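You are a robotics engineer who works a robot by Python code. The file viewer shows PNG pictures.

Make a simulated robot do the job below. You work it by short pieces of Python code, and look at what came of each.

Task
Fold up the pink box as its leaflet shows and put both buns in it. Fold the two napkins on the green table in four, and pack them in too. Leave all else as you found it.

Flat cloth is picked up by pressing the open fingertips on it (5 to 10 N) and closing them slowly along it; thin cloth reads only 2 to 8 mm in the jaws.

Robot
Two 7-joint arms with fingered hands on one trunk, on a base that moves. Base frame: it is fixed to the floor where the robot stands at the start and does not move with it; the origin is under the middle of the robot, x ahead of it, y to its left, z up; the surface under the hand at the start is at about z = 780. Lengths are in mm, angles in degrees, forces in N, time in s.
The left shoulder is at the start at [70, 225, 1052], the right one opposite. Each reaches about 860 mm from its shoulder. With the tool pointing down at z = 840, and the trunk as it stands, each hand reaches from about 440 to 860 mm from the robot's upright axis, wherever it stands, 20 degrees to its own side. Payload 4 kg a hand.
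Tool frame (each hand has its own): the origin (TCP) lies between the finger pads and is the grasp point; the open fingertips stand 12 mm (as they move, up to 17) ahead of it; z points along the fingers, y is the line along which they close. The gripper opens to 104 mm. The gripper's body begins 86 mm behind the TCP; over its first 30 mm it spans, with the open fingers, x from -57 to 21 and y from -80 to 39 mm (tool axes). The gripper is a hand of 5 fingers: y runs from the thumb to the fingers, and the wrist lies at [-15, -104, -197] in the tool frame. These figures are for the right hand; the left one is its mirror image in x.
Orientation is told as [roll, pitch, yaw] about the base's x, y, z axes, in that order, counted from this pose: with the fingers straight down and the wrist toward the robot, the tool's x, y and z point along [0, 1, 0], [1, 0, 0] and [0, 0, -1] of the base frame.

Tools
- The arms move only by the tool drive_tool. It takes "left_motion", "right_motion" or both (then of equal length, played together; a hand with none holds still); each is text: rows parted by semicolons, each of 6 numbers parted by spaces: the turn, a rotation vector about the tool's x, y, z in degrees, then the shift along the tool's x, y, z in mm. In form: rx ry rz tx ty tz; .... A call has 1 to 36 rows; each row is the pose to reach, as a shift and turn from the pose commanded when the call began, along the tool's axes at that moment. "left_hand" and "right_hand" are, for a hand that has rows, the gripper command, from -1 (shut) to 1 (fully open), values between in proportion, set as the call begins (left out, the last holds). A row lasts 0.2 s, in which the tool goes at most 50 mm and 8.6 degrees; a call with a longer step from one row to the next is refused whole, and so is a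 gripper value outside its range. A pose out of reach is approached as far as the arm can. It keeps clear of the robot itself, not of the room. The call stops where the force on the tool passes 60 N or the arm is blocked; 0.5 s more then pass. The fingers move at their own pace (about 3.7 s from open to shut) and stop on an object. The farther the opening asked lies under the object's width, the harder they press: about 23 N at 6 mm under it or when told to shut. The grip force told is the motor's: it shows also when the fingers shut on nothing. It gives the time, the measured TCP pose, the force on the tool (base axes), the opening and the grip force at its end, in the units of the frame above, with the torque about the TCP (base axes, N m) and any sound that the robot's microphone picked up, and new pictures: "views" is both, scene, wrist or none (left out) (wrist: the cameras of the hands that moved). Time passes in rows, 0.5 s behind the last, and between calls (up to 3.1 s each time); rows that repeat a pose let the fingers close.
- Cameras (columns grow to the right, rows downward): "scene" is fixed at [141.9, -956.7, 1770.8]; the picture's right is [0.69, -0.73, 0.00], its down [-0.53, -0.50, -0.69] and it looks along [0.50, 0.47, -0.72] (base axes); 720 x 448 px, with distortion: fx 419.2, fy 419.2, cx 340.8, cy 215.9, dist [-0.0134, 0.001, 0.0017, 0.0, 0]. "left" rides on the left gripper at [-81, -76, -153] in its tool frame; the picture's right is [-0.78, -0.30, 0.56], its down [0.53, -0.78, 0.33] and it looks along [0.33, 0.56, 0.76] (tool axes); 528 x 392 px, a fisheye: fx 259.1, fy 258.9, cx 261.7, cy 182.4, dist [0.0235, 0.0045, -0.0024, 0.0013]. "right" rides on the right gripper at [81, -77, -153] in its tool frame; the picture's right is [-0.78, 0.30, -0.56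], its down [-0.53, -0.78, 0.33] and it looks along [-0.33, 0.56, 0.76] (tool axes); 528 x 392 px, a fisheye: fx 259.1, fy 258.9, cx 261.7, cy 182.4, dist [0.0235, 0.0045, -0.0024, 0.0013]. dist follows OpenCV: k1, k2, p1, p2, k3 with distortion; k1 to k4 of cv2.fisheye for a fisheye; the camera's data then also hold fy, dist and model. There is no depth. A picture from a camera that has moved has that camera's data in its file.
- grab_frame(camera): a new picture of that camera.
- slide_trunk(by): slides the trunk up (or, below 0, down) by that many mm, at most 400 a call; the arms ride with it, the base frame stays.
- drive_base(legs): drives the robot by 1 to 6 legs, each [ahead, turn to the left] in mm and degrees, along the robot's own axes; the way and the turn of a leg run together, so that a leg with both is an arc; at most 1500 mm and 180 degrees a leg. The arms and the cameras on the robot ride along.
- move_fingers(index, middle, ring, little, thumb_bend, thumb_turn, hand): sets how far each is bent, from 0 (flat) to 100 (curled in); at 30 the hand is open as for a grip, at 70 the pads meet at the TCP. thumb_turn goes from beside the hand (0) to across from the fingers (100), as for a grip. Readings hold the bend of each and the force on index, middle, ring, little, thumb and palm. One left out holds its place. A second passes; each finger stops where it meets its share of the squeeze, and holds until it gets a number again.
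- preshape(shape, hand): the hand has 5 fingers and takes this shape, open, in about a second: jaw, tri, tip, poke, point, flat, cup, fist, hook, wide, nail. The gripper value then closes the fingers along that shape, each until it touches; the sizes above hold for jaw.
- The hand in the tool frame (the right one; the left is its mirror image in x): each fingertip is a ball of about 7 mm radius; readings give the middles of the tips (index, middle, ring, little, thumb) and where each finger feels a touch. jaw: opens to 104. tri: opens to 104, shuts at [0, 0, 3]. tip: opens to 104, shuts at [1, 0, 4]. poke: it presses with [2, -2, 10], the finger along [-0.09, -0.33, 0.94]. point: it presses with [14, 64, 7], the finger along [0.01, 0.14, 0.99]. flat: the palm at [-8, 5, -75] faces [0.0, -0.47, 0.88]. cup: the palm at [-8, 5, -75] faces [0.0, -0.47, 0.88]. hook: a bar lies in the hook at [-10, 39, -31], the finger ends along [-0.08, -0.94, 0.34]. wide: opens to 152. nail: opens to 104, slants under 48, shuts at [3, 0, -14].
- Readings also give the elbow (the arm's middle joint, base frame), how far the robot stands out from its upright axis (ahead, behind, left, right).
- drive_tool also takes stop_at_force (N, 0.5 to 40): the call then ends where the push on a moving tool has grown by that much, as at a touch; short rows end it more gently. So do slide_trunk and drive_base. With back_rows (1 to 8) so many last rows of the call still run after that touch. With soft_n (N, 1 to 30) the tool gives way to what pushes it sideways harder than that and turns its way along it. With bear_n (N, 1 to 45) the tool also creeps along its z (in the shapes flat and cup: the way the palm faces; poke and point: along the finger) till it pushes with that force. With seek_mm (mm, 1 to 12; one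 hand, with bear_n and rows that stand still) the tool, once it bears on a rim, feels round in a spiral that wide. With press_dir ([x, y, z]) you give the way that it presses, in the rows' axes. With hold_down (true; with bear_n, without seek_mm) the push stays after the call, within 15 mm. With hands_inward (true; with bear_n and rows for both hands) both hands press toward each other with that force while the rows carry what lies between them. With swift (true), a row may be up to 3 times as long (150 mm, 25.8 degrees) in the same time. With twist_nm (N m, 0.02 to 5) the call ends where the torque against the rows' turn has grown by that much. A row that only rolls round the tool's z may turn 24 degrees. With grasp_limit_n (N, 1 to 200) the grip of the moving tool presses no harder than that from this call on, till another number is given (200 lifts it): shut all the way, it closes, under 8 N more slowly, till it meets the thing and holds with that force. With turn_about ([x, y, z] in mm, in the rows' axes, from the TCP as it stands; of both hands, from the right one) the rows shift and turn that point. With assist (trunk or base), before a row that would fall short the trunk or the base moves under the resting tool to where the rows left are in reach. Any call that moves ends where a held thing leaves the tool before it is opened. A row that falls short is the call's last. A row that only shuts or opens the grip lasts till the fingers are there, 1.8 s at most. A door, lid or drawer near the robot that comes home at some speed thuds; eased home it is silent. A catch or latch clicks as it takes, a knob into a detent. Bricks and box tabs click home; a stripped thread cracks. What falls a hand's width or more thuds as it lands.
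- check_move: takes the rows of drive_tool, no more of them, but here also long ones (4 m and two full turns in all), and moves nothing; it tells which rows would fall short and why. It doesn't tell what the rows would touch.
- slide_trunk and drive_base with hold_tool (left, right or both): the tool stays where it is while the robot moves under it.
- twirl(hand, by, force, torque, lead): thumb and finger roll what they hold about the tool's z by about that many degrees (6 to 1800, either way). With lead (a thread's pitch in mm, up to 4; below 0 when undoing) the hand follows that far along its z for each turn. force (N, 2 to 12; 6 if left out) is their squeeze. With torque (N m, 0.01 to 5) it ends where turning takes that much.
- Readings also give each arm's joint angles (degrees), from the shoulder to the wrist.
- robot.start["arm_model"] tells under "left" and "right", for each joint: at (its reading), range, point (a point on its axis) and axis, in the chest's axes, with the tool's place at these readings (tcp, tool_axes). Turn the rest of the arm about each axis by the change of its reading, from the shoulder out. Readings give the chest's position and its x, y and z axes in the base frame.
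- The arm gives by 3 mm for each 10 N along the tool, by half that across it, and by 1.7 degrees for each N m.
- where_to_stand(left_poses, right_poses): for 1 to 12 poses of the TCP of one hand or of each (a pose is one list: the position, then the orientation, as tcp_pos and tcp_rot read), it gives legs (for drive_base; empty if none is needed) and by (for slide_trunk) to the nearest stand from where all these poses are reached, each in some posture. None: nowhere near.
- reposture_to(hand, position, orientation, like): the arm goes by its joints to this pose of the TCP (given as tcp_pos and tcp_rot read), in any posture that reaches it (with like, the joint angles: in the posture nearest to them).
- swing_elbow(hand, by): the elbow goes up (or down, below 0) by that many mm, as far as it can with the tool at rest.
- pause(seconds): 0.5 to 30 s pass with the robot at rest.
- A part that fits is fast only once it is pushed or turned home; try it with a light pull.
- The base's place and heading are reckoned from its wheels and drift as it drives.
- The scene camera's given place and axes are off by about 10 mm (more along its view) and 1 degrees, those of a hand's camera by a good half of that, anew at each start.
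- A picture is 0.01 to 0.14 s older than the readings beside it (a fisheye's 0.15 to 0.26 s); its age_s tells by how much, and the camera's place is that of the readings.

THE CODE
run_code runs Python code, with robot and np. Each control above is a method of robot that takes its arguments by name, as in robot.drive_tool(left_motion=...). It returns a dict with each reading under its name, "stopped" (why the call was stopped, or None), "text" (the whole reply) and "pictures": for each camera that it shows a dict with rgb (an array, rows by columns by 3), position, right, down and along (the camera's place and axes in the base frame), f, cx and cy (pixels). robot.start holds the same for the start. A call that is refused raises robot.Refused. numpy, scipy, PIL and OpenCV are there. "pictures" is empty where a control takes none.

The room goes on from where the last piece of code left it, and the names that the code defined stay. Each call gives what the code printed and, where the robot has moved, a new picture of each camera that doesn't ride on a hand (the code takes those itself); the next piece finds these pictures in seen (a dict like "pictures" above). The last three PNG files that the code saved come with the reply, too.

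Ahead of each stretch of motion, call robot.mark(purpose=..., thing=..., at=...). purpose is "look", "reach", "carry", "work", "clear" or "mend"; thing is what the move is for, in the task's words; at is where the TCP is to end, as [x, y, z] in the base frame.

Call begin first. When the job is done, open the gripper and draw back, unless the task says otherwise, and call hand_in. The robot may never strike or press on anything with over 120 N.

Request:
begin()

```text
The code runs in /workdir/runs/start0.
time_s: 0.0
left_tcp_pos: [577.7, 23.1, 1002.3]
left_tcp_rot: [0.1, 0.0, 0.1]
left_wrist_force: [0.0, 0.0, 0.0]
left_moment: [0.0, 0.0, 0.0]
left_grip_width: 103.7
left_grip_force: 0.0
left_shape: jaw
left_bend: [30.0, 30.0, 30.0, 30.0, 30.0, 97.0]
left_finger forces: [0.0, 0.1, 0.0, 0.1, 0.0, 0.1]
left_fingertips: [[-6.3, 57.7, 3.8], [10.7, 59.3, 4.3], [28.2, 60.0, 0.0], [43.0, 56.8, -19.5], [-0.5, -59.4, 2.7]]
left_joint angles: [97.5, 19.6, -73.4, 93.3, 62.5, -96.9, 68.0]
left_elbow: [384.0, 317.0, 1099.0]
right_tcp_pos: [408.1, -376.6, 979.7]
right_tcp_rot: [0.0, -0.1, 0.1]
right_wrist_force: [0.0, 0.0, 0.0]
right_moment: [0.0, 0.0, 0.0]
right_grip_width: 103.7
right_grip_force: 0.1
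right_shape: jaw
right_bend: [30.0, 30.0, 30.0, 30.0, 30.0, 97.0]
right_finger forces: [0.0, 0.0, 0.1, 0.0, 0.0, 0.0]
right_fingertips: [[6.4, 58.2, 3.4], [-11.5, 59.3, 4.4], [-27.9, 59.6, 0.2], [-43.2, 55.7, -18.9], [0.1, -59.0, 1.6]]
right_joint angles: [18.1, 134.9, -18.0, 128.9, 110.2, -34.7, 28.6]
right_elbow: [17.0, -463.0, 1275.0]
trunk travel left (down, up): [-547.0, 393.0]
robot x, y, heading: [3.2, -2.1, 0.2]
stands out: [650.0, 270.0, 390.0, 540.0]
chest position: [0.1, -0.1, 1051.7]
chest axes: [[1.0, 0.0, -0.0001], [0.0, 1.0, 0.0001], [0.0001, -0.0001, 1.0]]
at 0 s; pictures: scene
```

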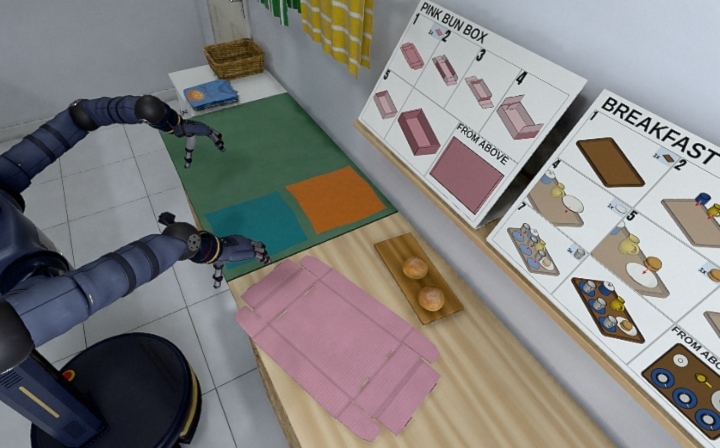

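```python
import numpy as np, cv2, os
from PIL import Image
print(os.getcwd())
print(robot.start.keys())
print(robot.start['arm_model'])
p=robot.start['pictures']['scene']
print({k:v for k,v in p.items() if k!='rgb'})
def save(a,name,s=1):
    im=Image.fromarray(np.asarray(a).astype(np.uint8))
    if s!=1: im=im.resize((int(im.width*s),int(im.height*s)),Image.LANCZOS)
    im.save(name)
fr=[robot.grab_frame(camera='scene') for i in range(8)]
print(fr[0].keys())
S=np.mean([f['pictures']['scene']['rgb'].astype(float) for f in fr],0)
save(S[0:240,350:600],'leaf.png',5)
L=robot.grab_frame(camera='left')['pictures']['left'];R=robot.grab_frame(camera='right')['pictures']['right']
save(L['rgb'],'l.png',2);save(R['rgb'],'r.png',2)
print({k:v for k,v in L.items() if k!='rgb'})
```

```text
/workdir/runs/start0
dict_keys(['stopped', 'text', 'time_s', 'left_tcp_pos', 'left_tcp_rot', 'left_wrist_force', 'left_moment', 'left_grip_width', 'left_grip_force', 'left_shape', 'left_bend', 'left_finger forces', 'left_fingertips', 'left_joint angles', 'left_elbow', 'right_tcp_pos', 'right_tcp_rot', 'right_wrist_force', 'right_moment', 'right_grip_width', 'right_grip_force', 'right_shape', 'right_bend', 'right_finger forces', 'right_fingertips', 'right_joint angles', 'right_elbow', 'trunk travel left (down, up)', 'robot x, y, heading', 'stands out', 'chest position', 'chest axes', 'pictures', 'arm_model'])
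{'left': {'at': [97.46, 19.55, -73.41, 93.3, 62.46, -96.88, 68.01], 'range': [[-66.0, 170.0], [-23.0, 147.0], [-147.0, 147.0], [2.0, 144.0], [-164.0, 164.0], [-115.0, 115.0], [-172.0, 172.0]], 'point': [[69.9, 155.1, 0.1], [69.9, 225.1, 0.0], [162.4, 258.3, 12.2], [383.8, 317.5, 47.0], [425.3, 231.8, 81.3], [473.0, 37.7, 148.1], [506.1, 37.8, 104.2]], 'axis': [[0.0, -1.0, 0.0001], [-0.13, 0.0001, 0.9915], [-0.9344, -0.3346, -0.1225], [0.2193, -0.2692, -0.9378], [-0.2266, 0.9209, -0.3173], [-0.74, -0.3746, -0.5586], [-0.6016, -0.0029, 0.7988]], 'slides': [False, False, False, False, False, False, False], 'tcp': [577.4, 23.3, -49.2], 'tool_axes': [[-0.0018, 1.0, 0.0023], [1.0, 0.0018, -0.0003], [-0.0003, 0.0023, -1.0]]}, 'right': {'at': [18.06, 134.92, -18.0, 128.86, 110.18, -34.73, 28.57], 'range': [[-66.0, 170.0], [-23.0, 147.0], [-147.0, 147.0], [2.0, 144.0], [-164.0, 164.0], [-115.0, 115.0], [-172.0, 172.0]], 'point': [[69.9, -154.9, 0.1], [69.9, -224.9, 0.1], [48.2, -295.0, 66.6], [17.0, -462.9, 223.4], [114.5, -449.4, 199.9], [303.0, -391.6, 125.4], [336.2, -391.5, 81.5]], 'axis': [[0.0, -1.0, 0.0001], [-0.9507, 0.0, -0.3102], [-0.219, -0.708, 0.6714], [0.085, 0.6717, 0.736], [0.8943, 0.2742, -0.3535], [0.383, -0.8777, 0.2881], [0.6033, 0.0015, -0.7975]], 'slides': [False, False, False, False, False, False, False], 'tcp': [407.8, -376.4, -71.7], 'tool_axes': [[-0.0019, 1.0, 0.0004], [1.0, 0.0019, 0.0018], [0.0018, 0.0004, -1.0]]}}
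{'position': array([ 141.9, -956.7, 1770.8]), 'right': array([ 0.6885, -0.7252,  0.    ]), 'down': array([-0.5251, -0.4984, -0.6898]), 'along': array([ 0.5003,  0.4749, -0.724 ]), 'f': 419.2, 'cx': 340.8, 'cy': 215.9, 'fy': 419.2, 'dist': array([-0.0134,  0.001 ,  0.0017,  0.    ,  0.    ]), 'model': 'radial', 'age_s': 0.019}
dict_keys(['stopped', 'text', 'taken', 'pictures'])
{'position': array([ 501.8,  -58.7, 1155.2]), 'right': array([-0.2944, -0.775 , -0.5591]), 'down': array([-0.7785,  0.5338, -0.33  ]), 'along': array([ 0.5543,  0.3381, -0.7605]), 'f': 259.1, 'cx': 261.7, 'cy': 182.4, 'fy': 258.9, 'dist': array([ 0.0235,  0.0045, -0.0024,  0.0013]), 'model': 'fisheye', 'age_s': 0.249}
at 0 s; pictures: leaf.png, l.png, r.png
```

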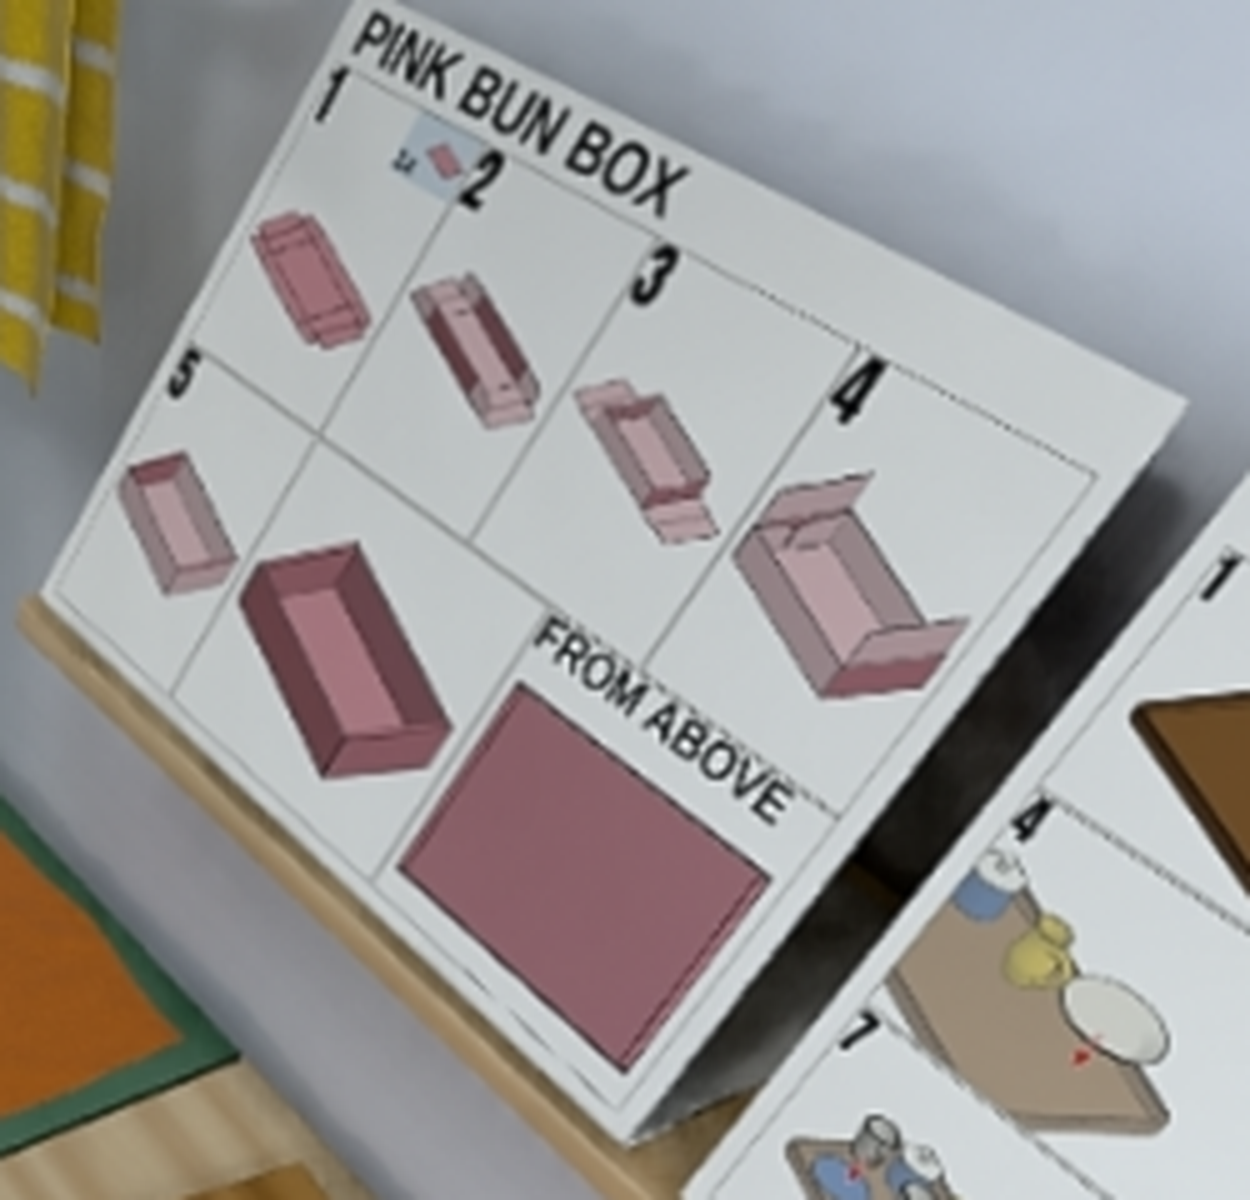

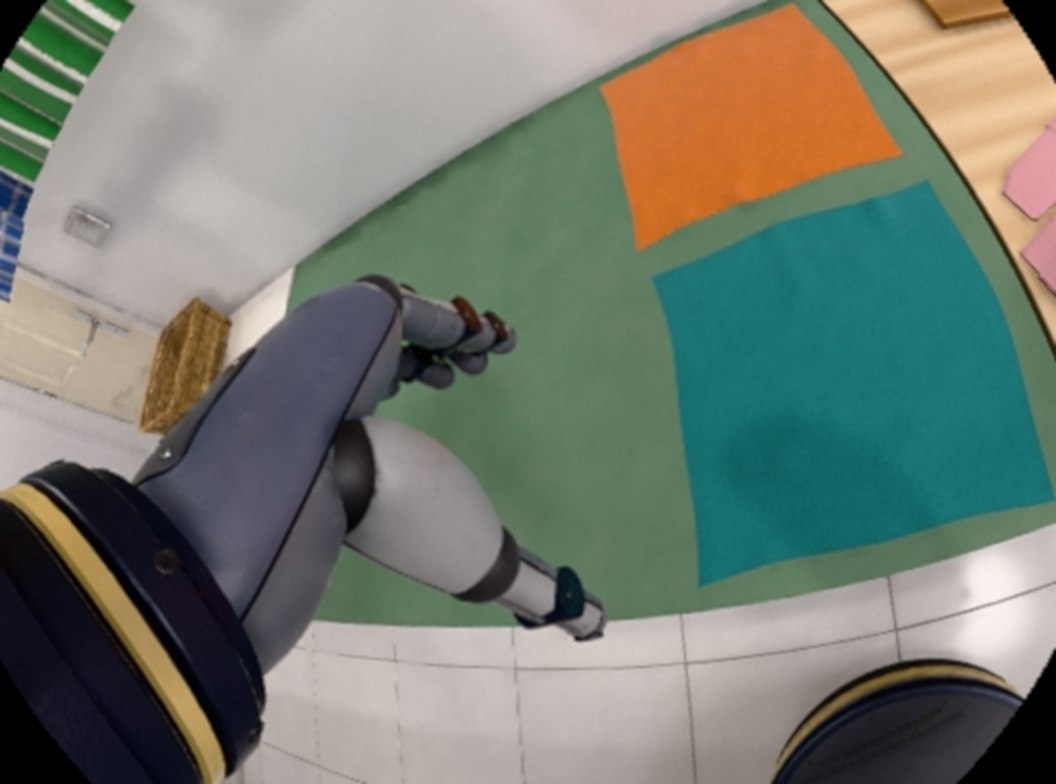

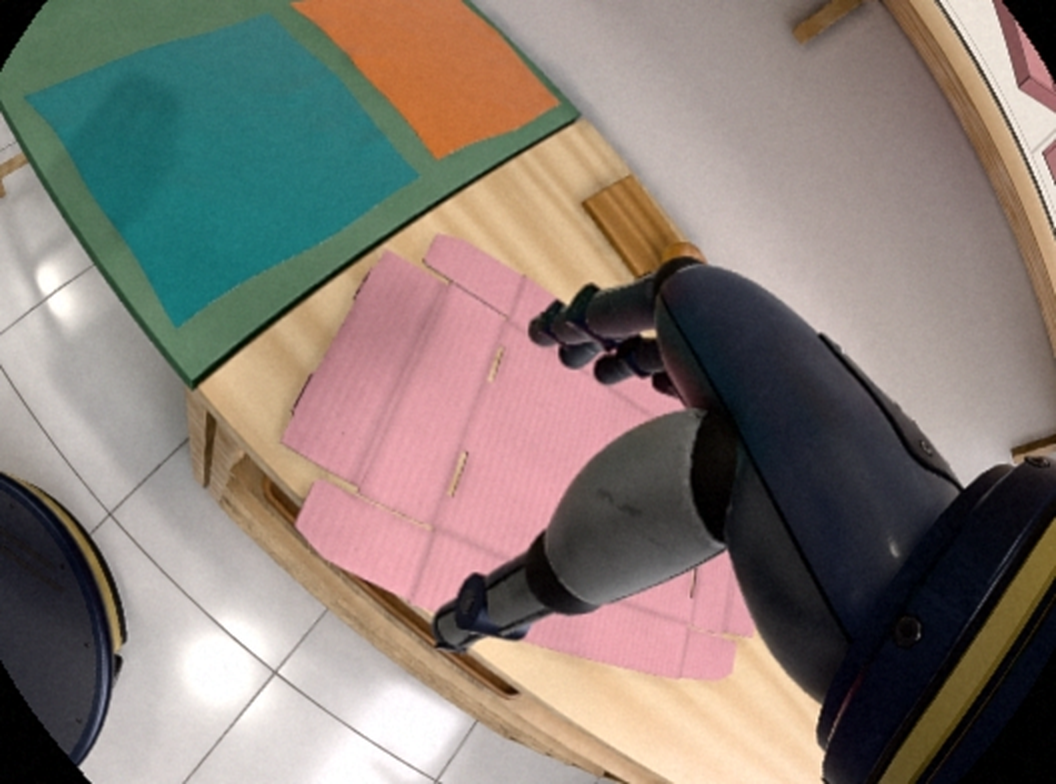

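```python
def grab(cam,n=4):
    fs=[robot.grab_frame(camera=cam)['pictures'][cam] for i in range(n)]
    p=dict(fs[-1]); p['rgb']=np.mean([f['rgb'].astype(float) for f in fs],0); return p
def proj(p,P):
    P=np.asarray(P,float); sh=P.shape[:-1]; P=P.reshape(-1,3)-p['position']
    Rm=np.array([p['right'],p['down'],p['along']]); c=P@Rm.T
    d=p['dist']
    if p['model']=='fisheye':
        r=np.hypot(c[:,0],c[:,1])+1e-9; th=np.arctan2(r,c[:,2])
        td=th*(1+d[0]*th**2+d[1]*th**4+d[2]*th**6+d[3]*th**8)
        u=p['f']*td*c[:,0]/r+p['cx']; v=p['fy']*td*c[:,1]/r+p['cy']
    else:
        x=c[:,0]/c[:,2];y=c[:,1]/c[:,2];r2=x*x+y*y
        k=1+d[0]*r2+d[1]*r2**2+d[4]*r2**3
        u=p['f']*(x*k+2*d[2]*x*y+d[3]*(r2+2*x*x))+p['cx']; v=p['fy']*(y*k+d[2]*(r2+2*y*y)+2*d[3]*x*y)+p['cy']
    return np.stack([u,v],-1).reshape(sh+(2,))
def ray(p,u,v):
    K=np.array([[p['f'],0,p['cx']],[0,p['fy'],p['cy']],[0,0,1]])
    if p['model']=='fisheye':
        x=(u-p['cx'])/p['f'];y=(v-p['cy'])/p['fy'];td=np.hypot(x,y);th=td;d=p['dist']
        for i in range(20): th=td/(1+d[0]*th**2+d[1]*th**4+d[2]*th**6+d[3]*th**8)
        c=np.array([np.sin(th)*x/td,np.sin(th)*y/td,np.cos(th)])
    else:
        q=cv2.undistortPoints(np.array([[[u,v]]],float),K,np.array(p['dist']))[0,0]; c=np.array([q[0],q[1],1]); c/=np.linalg.norm(c)
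    return c@np.array([p['right'],p['down'],p['along']])
def hit(p,u,v,z):
    r=ray(p,u,v); return p['position']+r*(z-p['position'][2])/r[2]
def tri(obs):
    A=np.zeros((3,3));b=np.zeros(3)
    for p,u,v in obs:
        r=ray(p,u,v);M=np.eye(3)-np.outer(r,r);A+=M;b+=M@p['position']
    X=np.linalg.solve(A,b)
    return X,[np.linalg.norm(np.cross(X-p['position'],ray(p,u,v))) for p,u,v in obs]
def ortho(p,x0,x1,y0,y1,z,s=2,name=None,grid=50):
    # image up = +x, left=+y
    xs=x1-np.arange(int((x1-x0)*s))/s; ys=y1-np.arange(int((y1-y0)*s))/s
    X,Y=np.meshgrid(xs,ys,indexing='ij'); uv=proj(p,np.stack([X,Y,np.full_like(X,z)],-1)).astype(np.float32)
    im=cv2.remap(np.asarray(p['rgb']).astype(np.uint8),uv[...,0],uv[...,1],cv2.INTER_CUBIC)
    if grid:
        o=im.copy()
        for x in range(int(np.ceil(x0/grid)*grid),int(x1),grid):
            r=int((x1-x)*s); cv2.line(o,(0,r),(im.shape[1],r),(255,255,255),1)
        for y in range(int(np.ceil(y0/grid)*grid),int(y1),grid):
            c=int((y1-y)*s); cv2.line(o,(c,0),(c,im.shape[0]),(255,255,255),1)
        im=cv2.addWeighted(im,.75,o,.25,0)
        for x in range(int(np.ceil(x0/grid)*grid),int(x1),grid): cv2.putText(im,str(x),(2,int((x1-x)*s)),0,.4,(0,0,0),1)
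        for y in range(int(np.ceil(y0/grid)*grid),int(y1),grid): cv2.putText(im,str(y),(int((y1-y)*s),12),0,.4,(0,0,0),1)
    if name: save(im,name)
    return im
S0=grab('scene',10);L0=grab('left',8);R0=grab('right',8)
ortho(S0,350,1050,-950,300,780,1.2,'a.png');ortho(R0,350,1050,-950,300,780,1.2,'b.png');ortho(L0,350,1050,-950,300,780,1.2,'c.png')
```

```text
at 0 s; pictures: a.png, b.png, c.png
```

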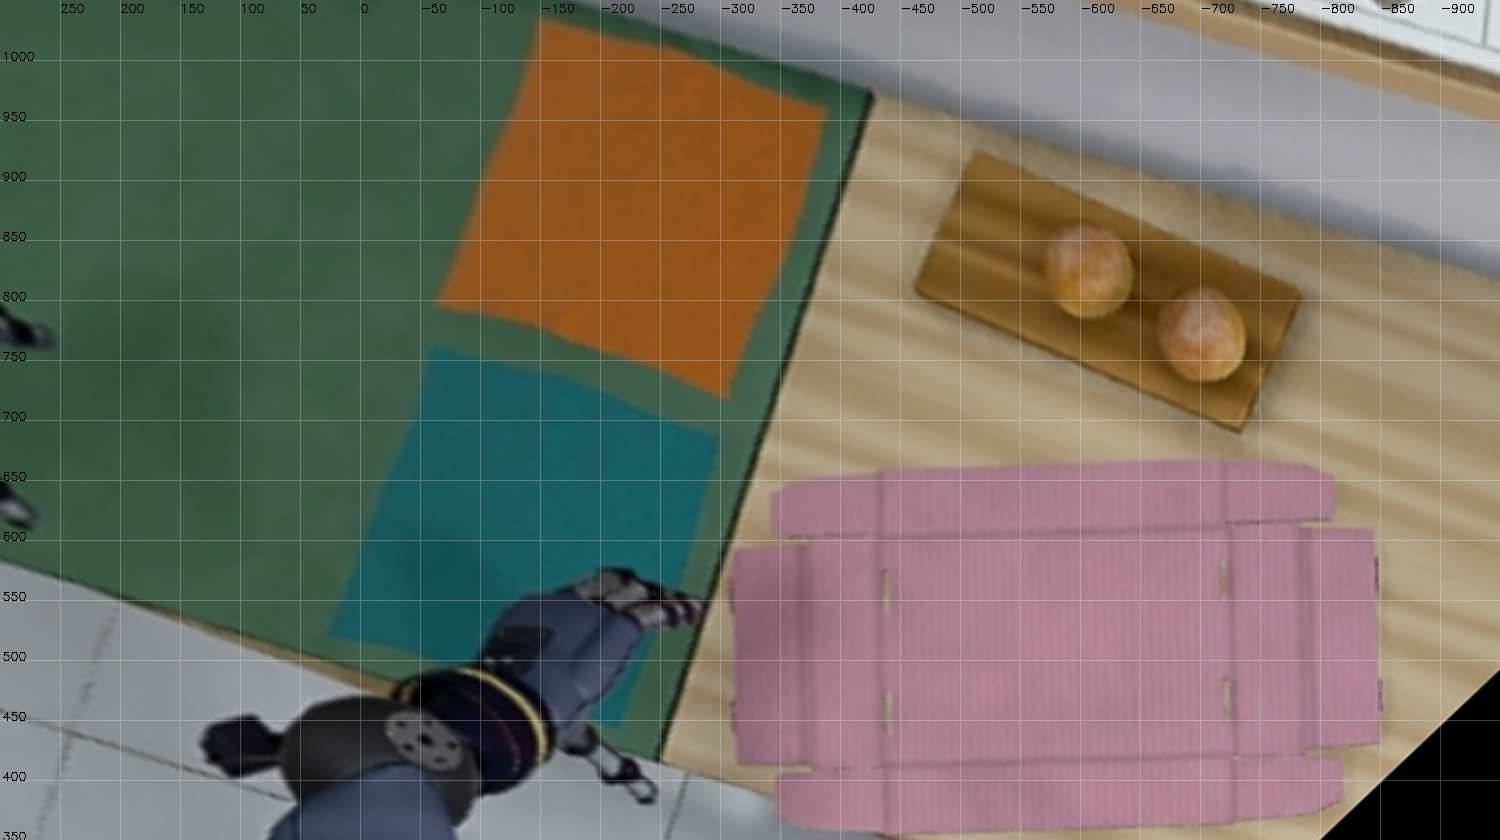

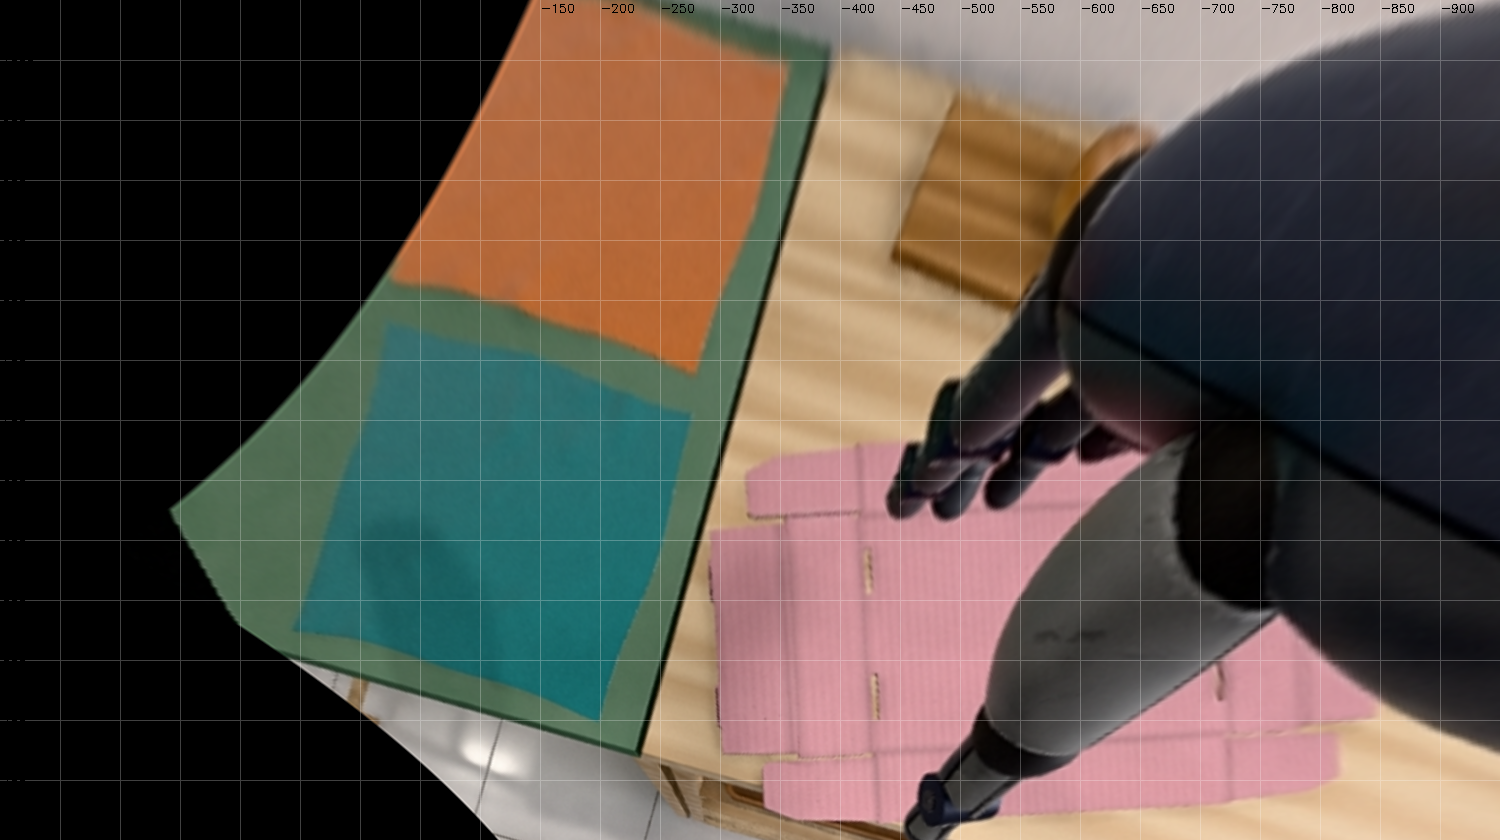

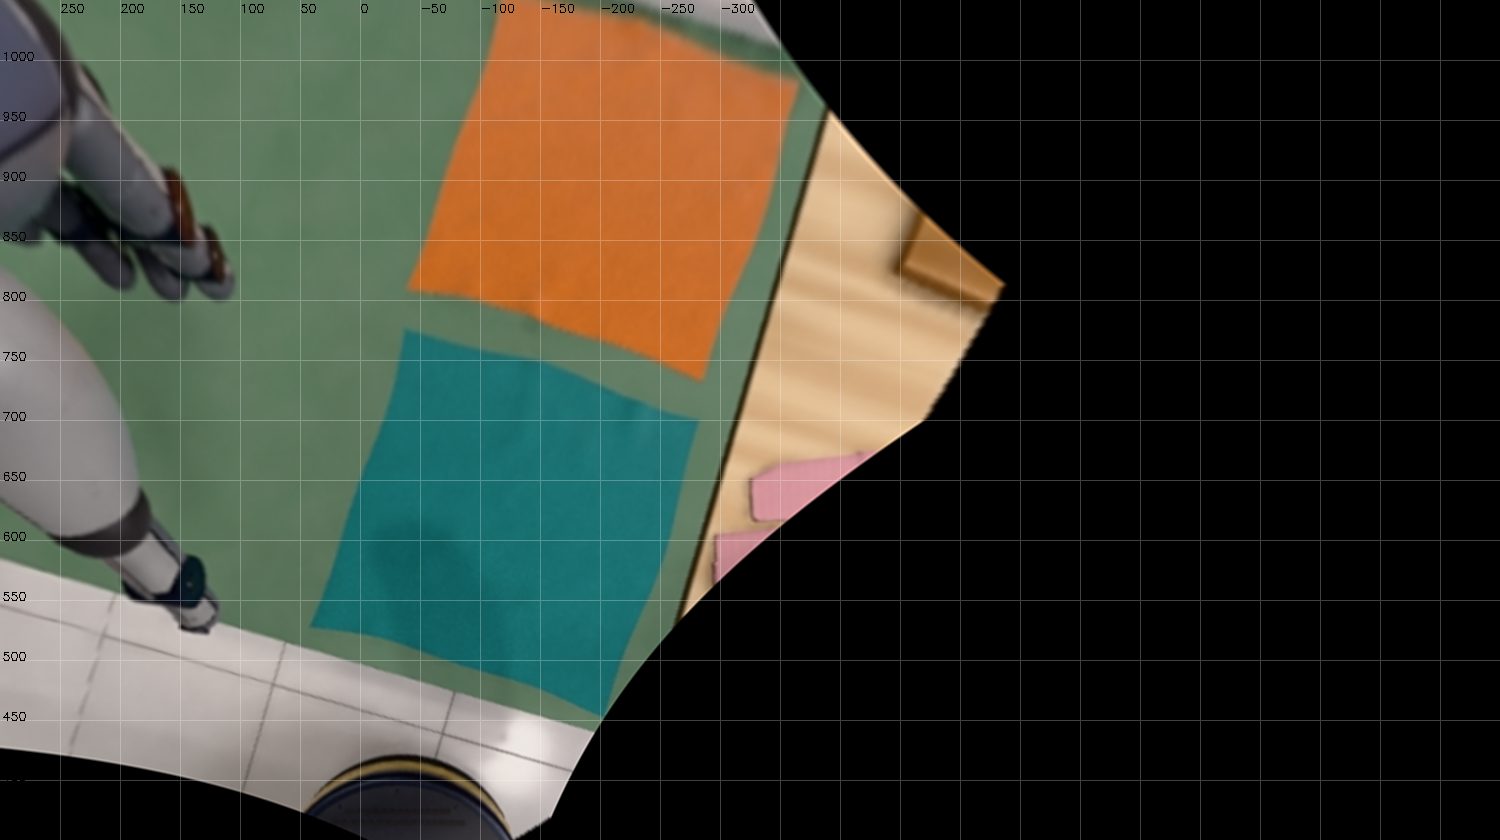

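```python
save(S0['rgb'][230:448,210:480],'a.png',5)
save(R0['rgb'][100:360,110:400],'b.png',4.5)
# rectify leaflet
src=np.float32([[350+360/5,0],[350+1187/5,402/5],[350+630/5,1142/5],[350+42/5,597/5]])
dst=np.float32([[0,0],[1400,0],[1400,1000],[0,1000]])
H=cv2.getPerspectiveTransform(src,dst)
save(cv2.warpPerspective(S0['rgb'].astype(np.uint8),H,(1400,1000),flags=cv2.INTER_LANCZOS4),'c.png')
```

```text
at 0 s; pictures: a.png, b.png, c.png
```

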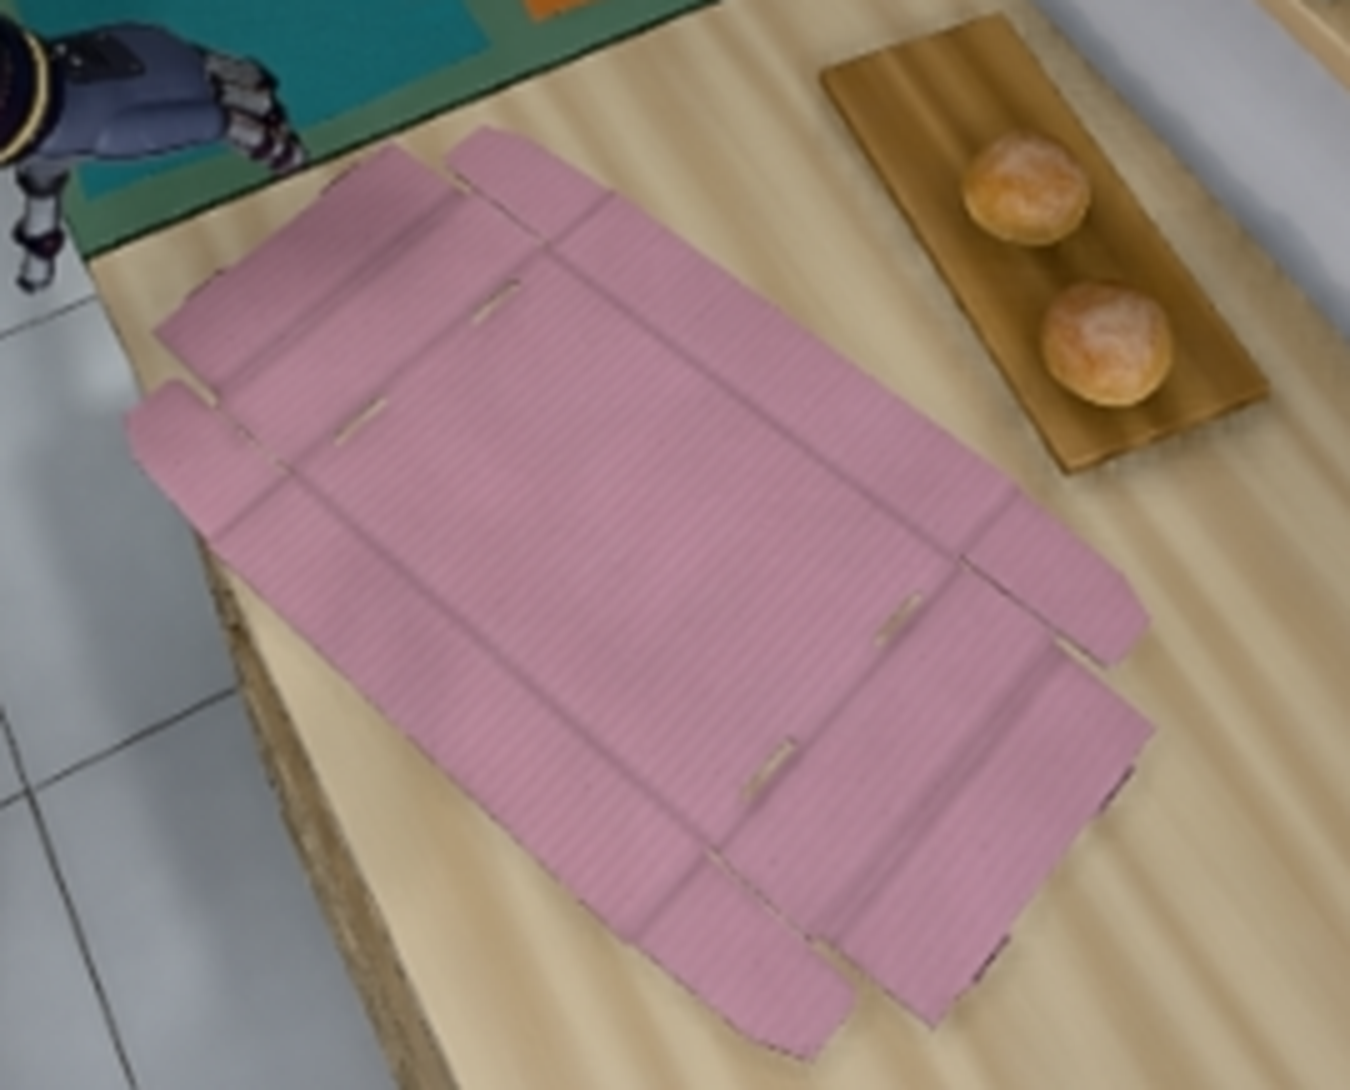

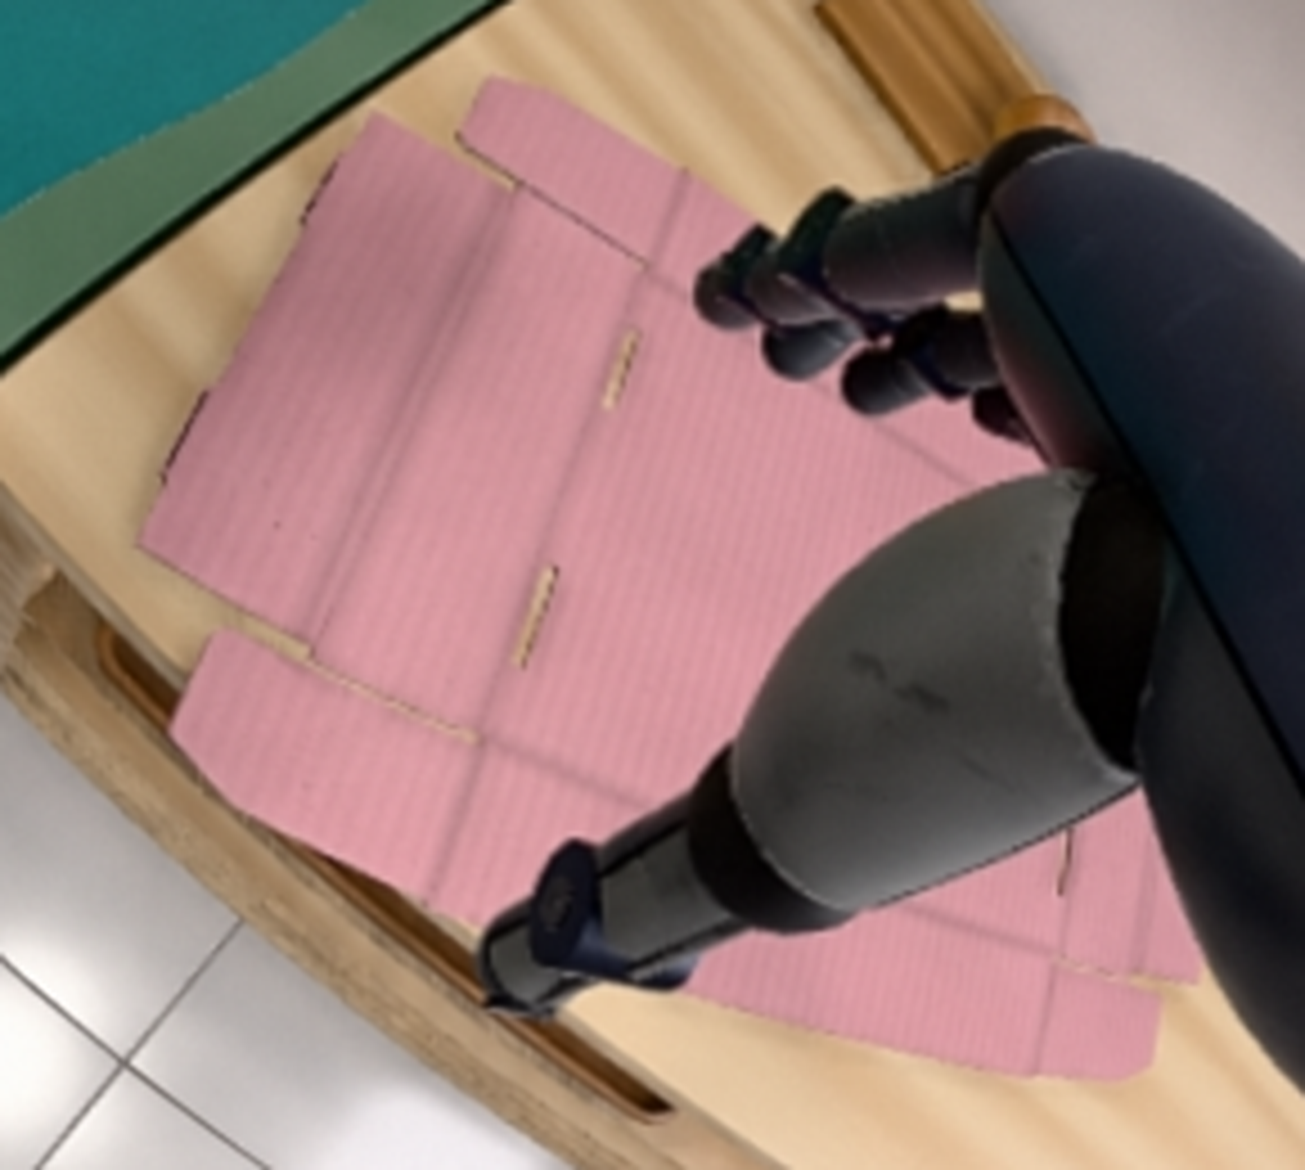

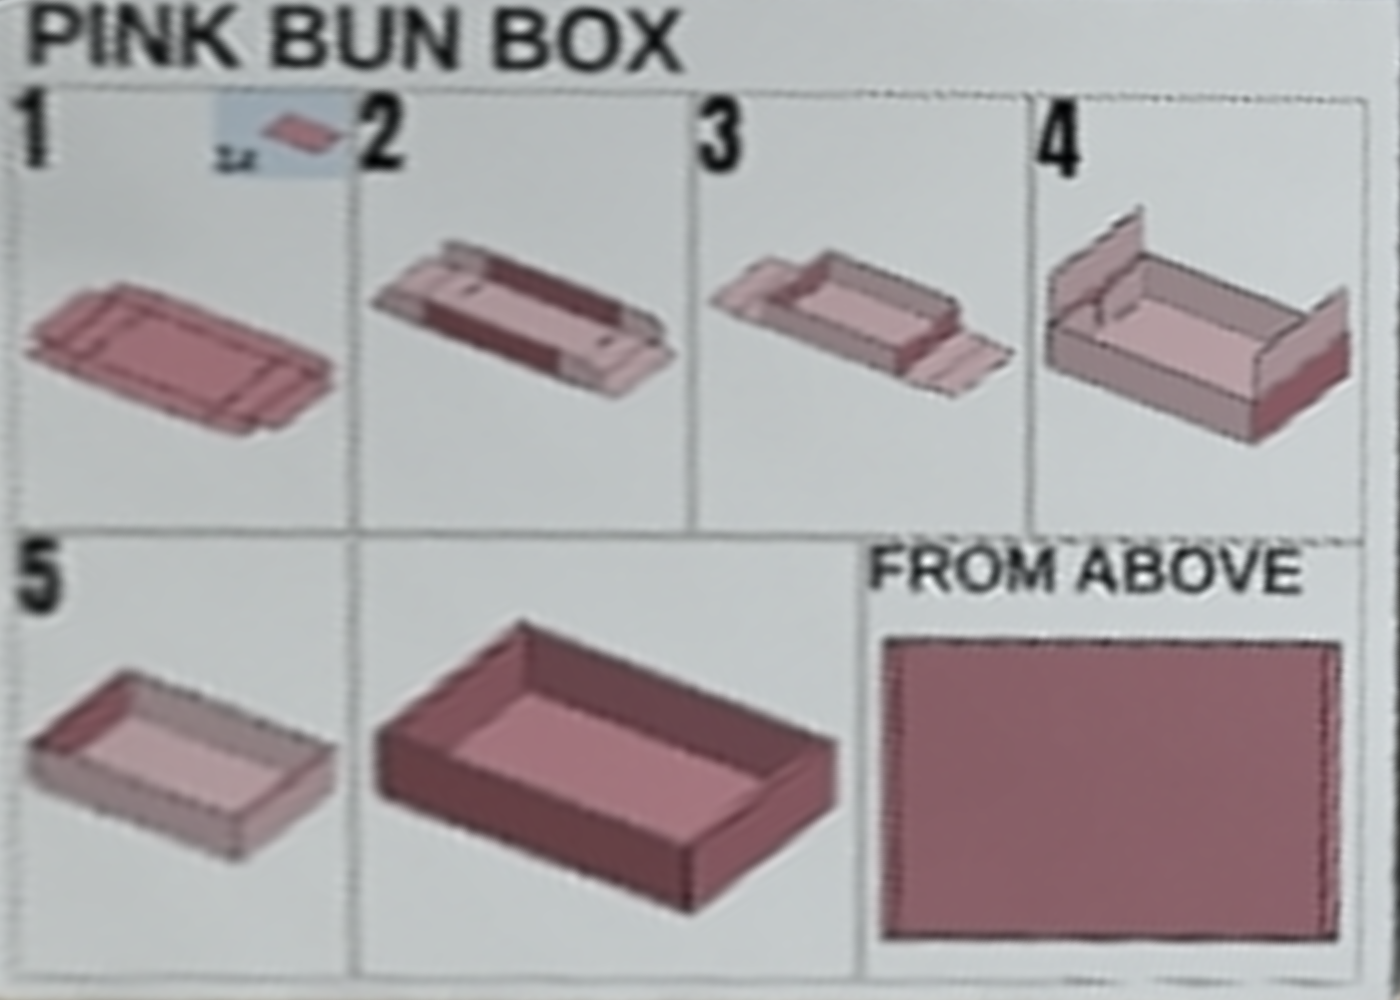

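```python
from scipy.spatial.transform import Rotation as Rot, Slerp
from scipy.optimize import least_squares
RD=np.array([[0,1,0],[1,0,0],[0,0,-1.]])
def Rrpy(r): return Rot.from_euler('xyz',r,degrees=True).as_matrix()@RD
def rpyR(R): return Rot.from_matrix(R@RD.T).as_euler('xyz',degrees=True)
AM=robot.start['arm_model']
def fk(h,q):
    m=AM[h]; R=np.eye(3); t=np.zeros(3); pts=[]
    for i in range(7):
        a=np.array(m['axis'][i]);a/=np.linalg.norm(a);p=np.array(m['point'][i])
        pts.append(R@p+t)
        Ri=Rot.from_rotvec(a*np.radians(q[i]-m['at'][i])).as_matrix()
        t=t+R@(p-Ri@p); R=R@Ri
    return R@np.array(m['tcp'])+t, R@np.array(m['tool_axes']).T, np.array(pts)
def ik(h,p,R,q0):
    rg=np.array(AM[h]['range'])
    def f(q):
        a,b,_=fk(h,q); return np.r_[a-p,200*Rot.from_matrix(b@R.T).as_rotvec(),0.02*(q-q0)]
    s=least_squares(f,np.clip(q0,rg[:,0]+3,rg[:,1]-3),bounds=(rg[:,0]+2,rg[:,1]-2))
    return s.x,np.linalg.norm(s.fun[:6])
for h in ['left','right']:
    a,b,pts=fk(h,AM[h]['at']); print(h,a,np.round(pts),np.linalg.norm(pts[3]-pts[1]),np.linalg.norm(pts[5]-pts[3]), (pts[5]-a)@b)
q0=np.array(AM['right']['at'])
for X in [520,580,640]:
  print(X)
  for (dx,dy,yaw) in [(-155,-50,0),(155,-50,0),(0,-280,90),(0,-140,90),(0,0,90),(0,0,45),(100,-200,0),(-100,-200,0)]:
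    q,e=ik('right',np.array([X+dx,dy,790-1052.]),Rrpy([0,0,yaw]),np.array([60,50,-40,90,60,-40,30.]))
    print(dx,dy,yaw,np.round(q),round(e,1),np.round(fk('right',q)[2][3]))
save(L0['rgb'][120:340,170:330],'a.png',5)
save(R0['rgb'][110:340,200:380],'b.png',5)
```

```text
left [577.4  23.3 -49.2] [[ 70. 155.   0.]
 [ 70. 225.   0.]
 [162. 258.  12.]
 [384. 318.  47.]
 [425. 232.  81.]
 [473.  38. 148.]
 [506.  38. 104.]] 330.57521080686007 310.58958450018895 [  15.04171 -104.43327 -197.23556]
right [ 407.8 -376.4  -71.7] [[  70. -155.    0.]
 [  70. -225.    0.]
 [  48. -295.   67.]
 [  17. -463.  223.]
 [ 114. -449.  200.]
 [ 303. -392.  125.]
 [ 336. -392.   82.]] 330.6135205946665 310.6182383569902 [ -14.92204 -104.4741  -197.29472]
520
-155 -50 0 [  63.   27.  -83.  140.   32. -113.   96.] 0.0 [ 341. -356. -136.]
155 -50 0 [ 67.  16. -65.  76.  34. -78.  53.] 0.0 [ 370. -297. -117.]
0 -280 90 [ 50.  52. -41.  86.  99. -88. -66.] 0.0 [ 244. -476. -126.]
0 -140 90 [ 56.  40. -51.  93.  92. -80. -48.] 0.0 [ 294. -426. -136.]
0 0 90 [ 62.  24. -61.  89.  84. -74. -35.] 0.0 [ 348. -342. -136.]
0 0 45 [ 63.  28. -68. 106.  53. -70.  27.] 0.0 [ 339. -364. -131.]
100 -200 0 [ 59.  41. -58.  98.  41. -77.  48.] 0.0 [ 298. -429. -125.]
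-100 -200 0 [ 43.  59. -55. 141.  36. -90.  68.] 0.0 [ 205. -499. -127.]
580
-155 -50 0 [  52.   26.  -68.  131.   25. -110.   77.] 0.0 [ 315. -353. -181.]
155 -50 0 [ 72.   8. -64.  55.  37. -69.  44.] 0.0 [ 385. -253.  -95.]
0 -280 90 [ 58.  42. -42.  68.  94. -93. -72.] 0.0 [ 294. -435. -122.]
0 -140 90 [ 60.  32. -50.  76.  90. -84. -57.] 0.0 [ 327. -386. -131.]
0 0 90 [ 64.  16. -57.  72.  84. -78. -46.] 0.0 [ 364. -303. -129.]
0 0 45 [ 65.  24. -67.  92.  57. -67.  17.] 0.0 [ 354. -342. -123.]
100 -200 0 [ 64.  34. -59.  82.  42. -72.  41.] 0.0 [ 328. -396. -116.]
-100 -200 0 [ 48.  54. -55. 129.  38. -86.  62.] 0.0 [ 232. -482. -130.]
640
-155 -50 0 [  56.   26.  -66.  120.   28. -102.   72.] 0.0 [ 326. -354. -164.]
155 -50 0 [ 82. -11. -59.   8.  43. -51.  23.] 2.2 [ 389. -144.  -35.]
0 -280 90 [ 68.  30. -42.  43.  87. -96. -84.] 0.0 [ 346. -378.  -98.]
0 -140 90 [ 66.  22. -47.  54.  87. -87. -68.] 0.0 [ 361. -333. -113.]
0 0 90 [ 69.   7. -51.  48.  82. -81. -59.] 0.0 [ 382. -247. -106.]
0 0 45 [ 68.  18. -65.  76.  61. -64.   6.] 0.0 [ 368. -310. -114.]
100 -200 0 [ 69.  25. -60.  62.  44. -66.  32.] 0.0 [ 359. -351. -100.]
-100 -200 0 [ 53.  49. -56. 116.  39. -83.  56.] 0.0 [ 260. -462. -130.]
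at 0 s; pictures: a.png, b.png
```

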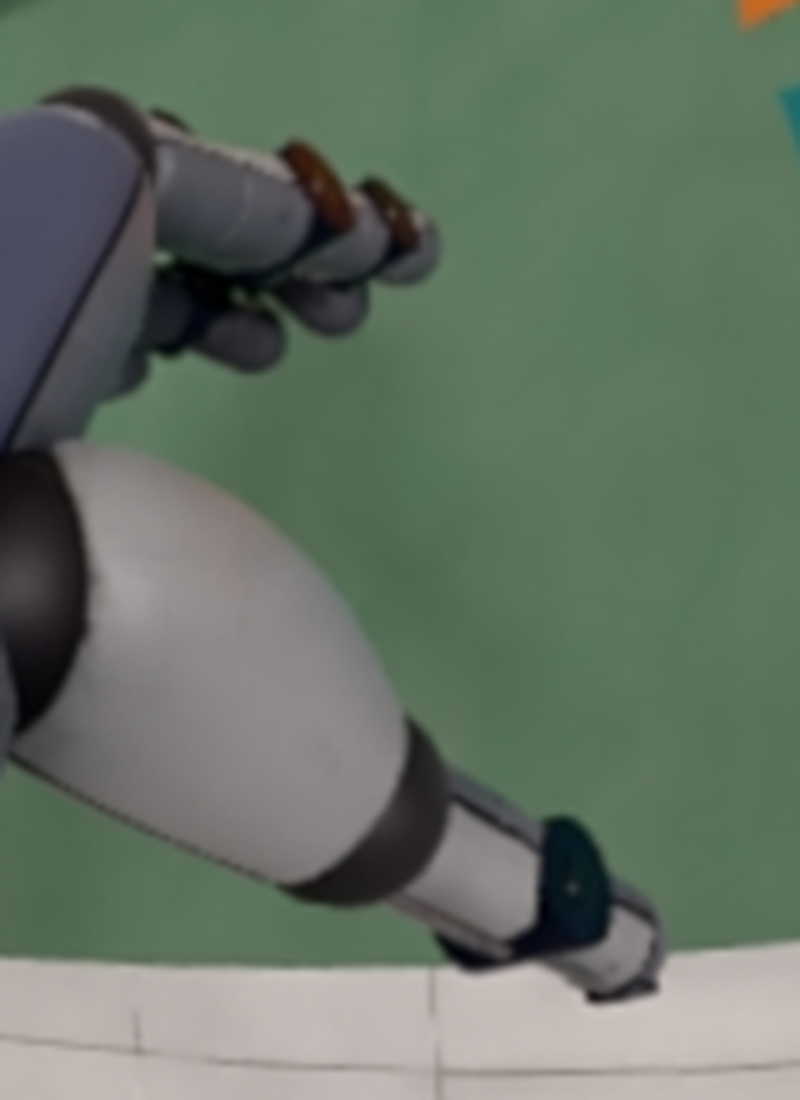

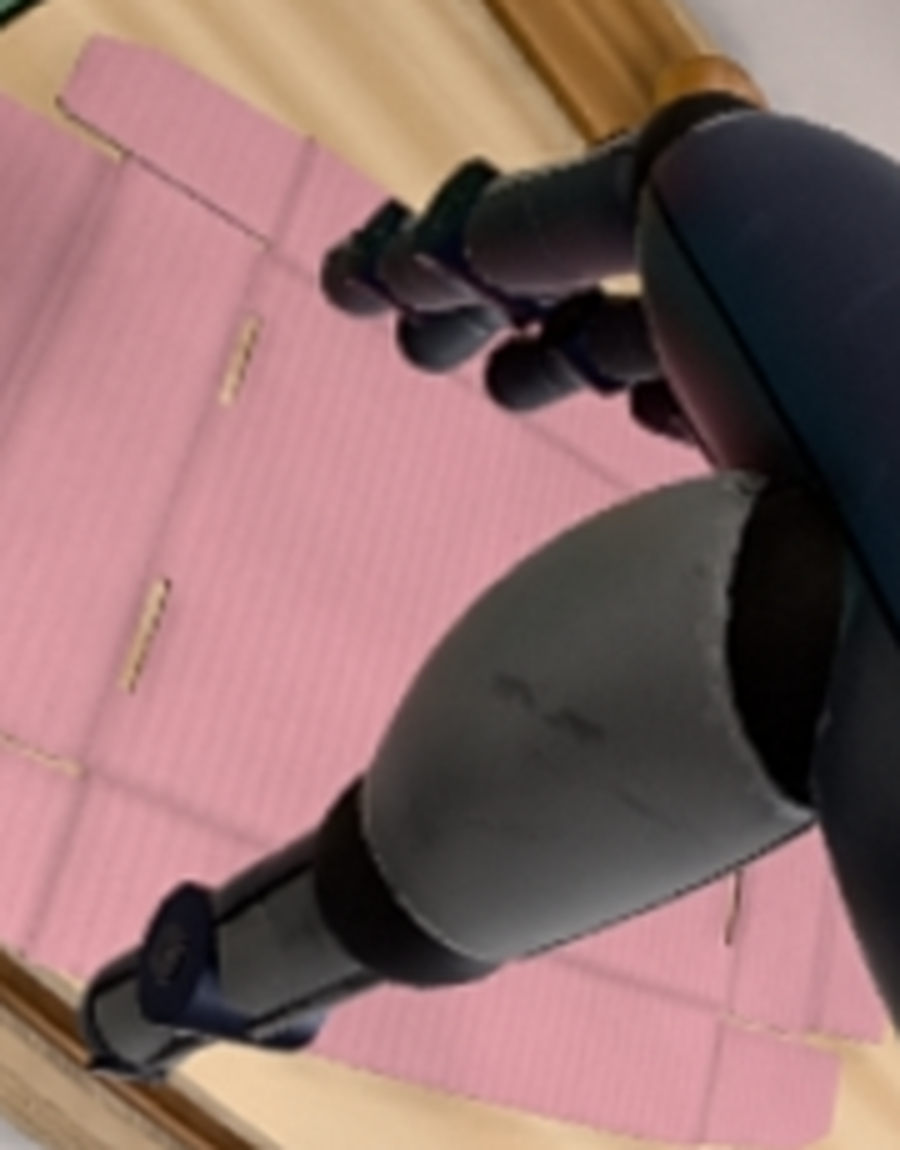

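```python
def iks(h,p,R,n=14):
    rg=np.array(AM[h]['range']); out=[]
    rs=np.random.RandomState(0)
    for i in range(n):
        q0=np.array([rs.uniform(20,110),rs.uniform(0,110),rs.uniform(-100,0),rs.uniform(50,130),rs.uniform(0,140),rs.uniform(-100,-30),rs.uniform(-60,80)])
        q,e=ik(h,p,R,q0)
        if e<1: out.append((min((q-rg[:,0]).min(),(rg[:,1]-q).min()),q,fk(h,q)[2][3]))
    out.sort(key=lambda a:-a[0]); return out
for tz in [1052,1150,1230]:
  print(tz)
  for (dx,dy,r) in [(-140,-50,[0,-10,0]),(140,-50,[0,10,0]),(0,-280,[-10,0,90]),(0,-120,[0,0,90]),(0,30,[0,0,60]),(100,-200,[0,0,0]),(-100,-200,[0,0,0])]:
    o=iks('right',np.array([560+dx,dy,790.-tz]),Rrpy(r),8)
    print(dx,dy,r,[(round(a),np.round(q).astype(int).tolist(),np.round(e).astype(int).tolist()) for a,q,e in o[:1]])
```

```text
1052
-140 -50 [0, -10, 0] [(9, [75, 29, -96, 135, 26, -103, 102], [358, -366, -79])]
140 -50 [0, 10, 0] [(34, [84, 11, -88, 55, 64, -69, 49], [396, -267, -34])]
0 -280 [-10, 0, 90] [(44, [64, 57, -63, 84, 107, -71, -74], [249, -492, -77])]
0 -120 [0, 0, 90] [(44, [70, 38, -71, 82, 103, -71, -53], [329, -413, -85])]
0 30 [0, 0, 60] [(47, [83, 24, -92, 90, 79, -48, 8], [377, -342, -37])]
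100 -200 [0, 0, 0] [(53, [81, 41, -88, 88, 54, -62, 55], [329, -426, -39])]
-100 -200 [0, 0, 0] [(11, [53, 58, -63, 133, 38, -85, 68], [228, -495, -107])]
1150
-140 -50 [0, -10, 0] [(17, [50, 30, -90, 127, 2, -96, 91], [294, -375, -191])]
140 -50 [0, 10, 0] [(31, [75, 8, -89, 47, 60, -60, 48], [388, -248, -85])]
0 -280 [-10, 0, 90] [(52, [55, 53, -64, 78, 106, -63, -83], [248, -478, -115])]
0 -120 [0, 0, 90] [(52, [63, 35, -75, 76, 101, -63, -61], [322, -400, -122])]
0 30 [0, 0, 60] [(45, [71, 22, -92, 83, 71, -43, 5], [366, -330, -101])]
100 -200 [0, 0, 0] [(57, [72, 38, -90, 81, 45, -53, 59], [328, -412, -86])]
-100 -200 [0, 0, 0] [(18, [41, 56, -68, 126, 23, -74, 70], [208, -488, -145])]
1230
-140 -50 [0, -10, 0] [(28, [41, 30, -92, 116, -7, -86, 92], [262, -372, -225])]
140 -50 [0, 10, 0] [(24, [67, 1, -88, 32, 58, -50, 42], [375, -208, -126])]
0 -280 [-10, 0, 90] [(57, [49, 48, -66, 68, 107, -58, -92], [254, -456, -148])]
0 -120 [0, 0, 90] [(54, [57, 31, -76, 65, 102, -58, -71], [319, -377, -155])]
0 30 [0, 0, 60] [(42, [64, 19, -94, 74, 69, -35, -1], [357, -311, -140])]
100 -200 [0, 0, 0] [(56, [64, 33, -91, 71, 39, -45, 61], [327, -390, -126])]
-100 -200 [0, 0, 0] [(28, [34, 52, -70, 116, 13, -65, 72], [196, -473, -177])]
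at 0 s; pictures: none, as the robot has not moved
```

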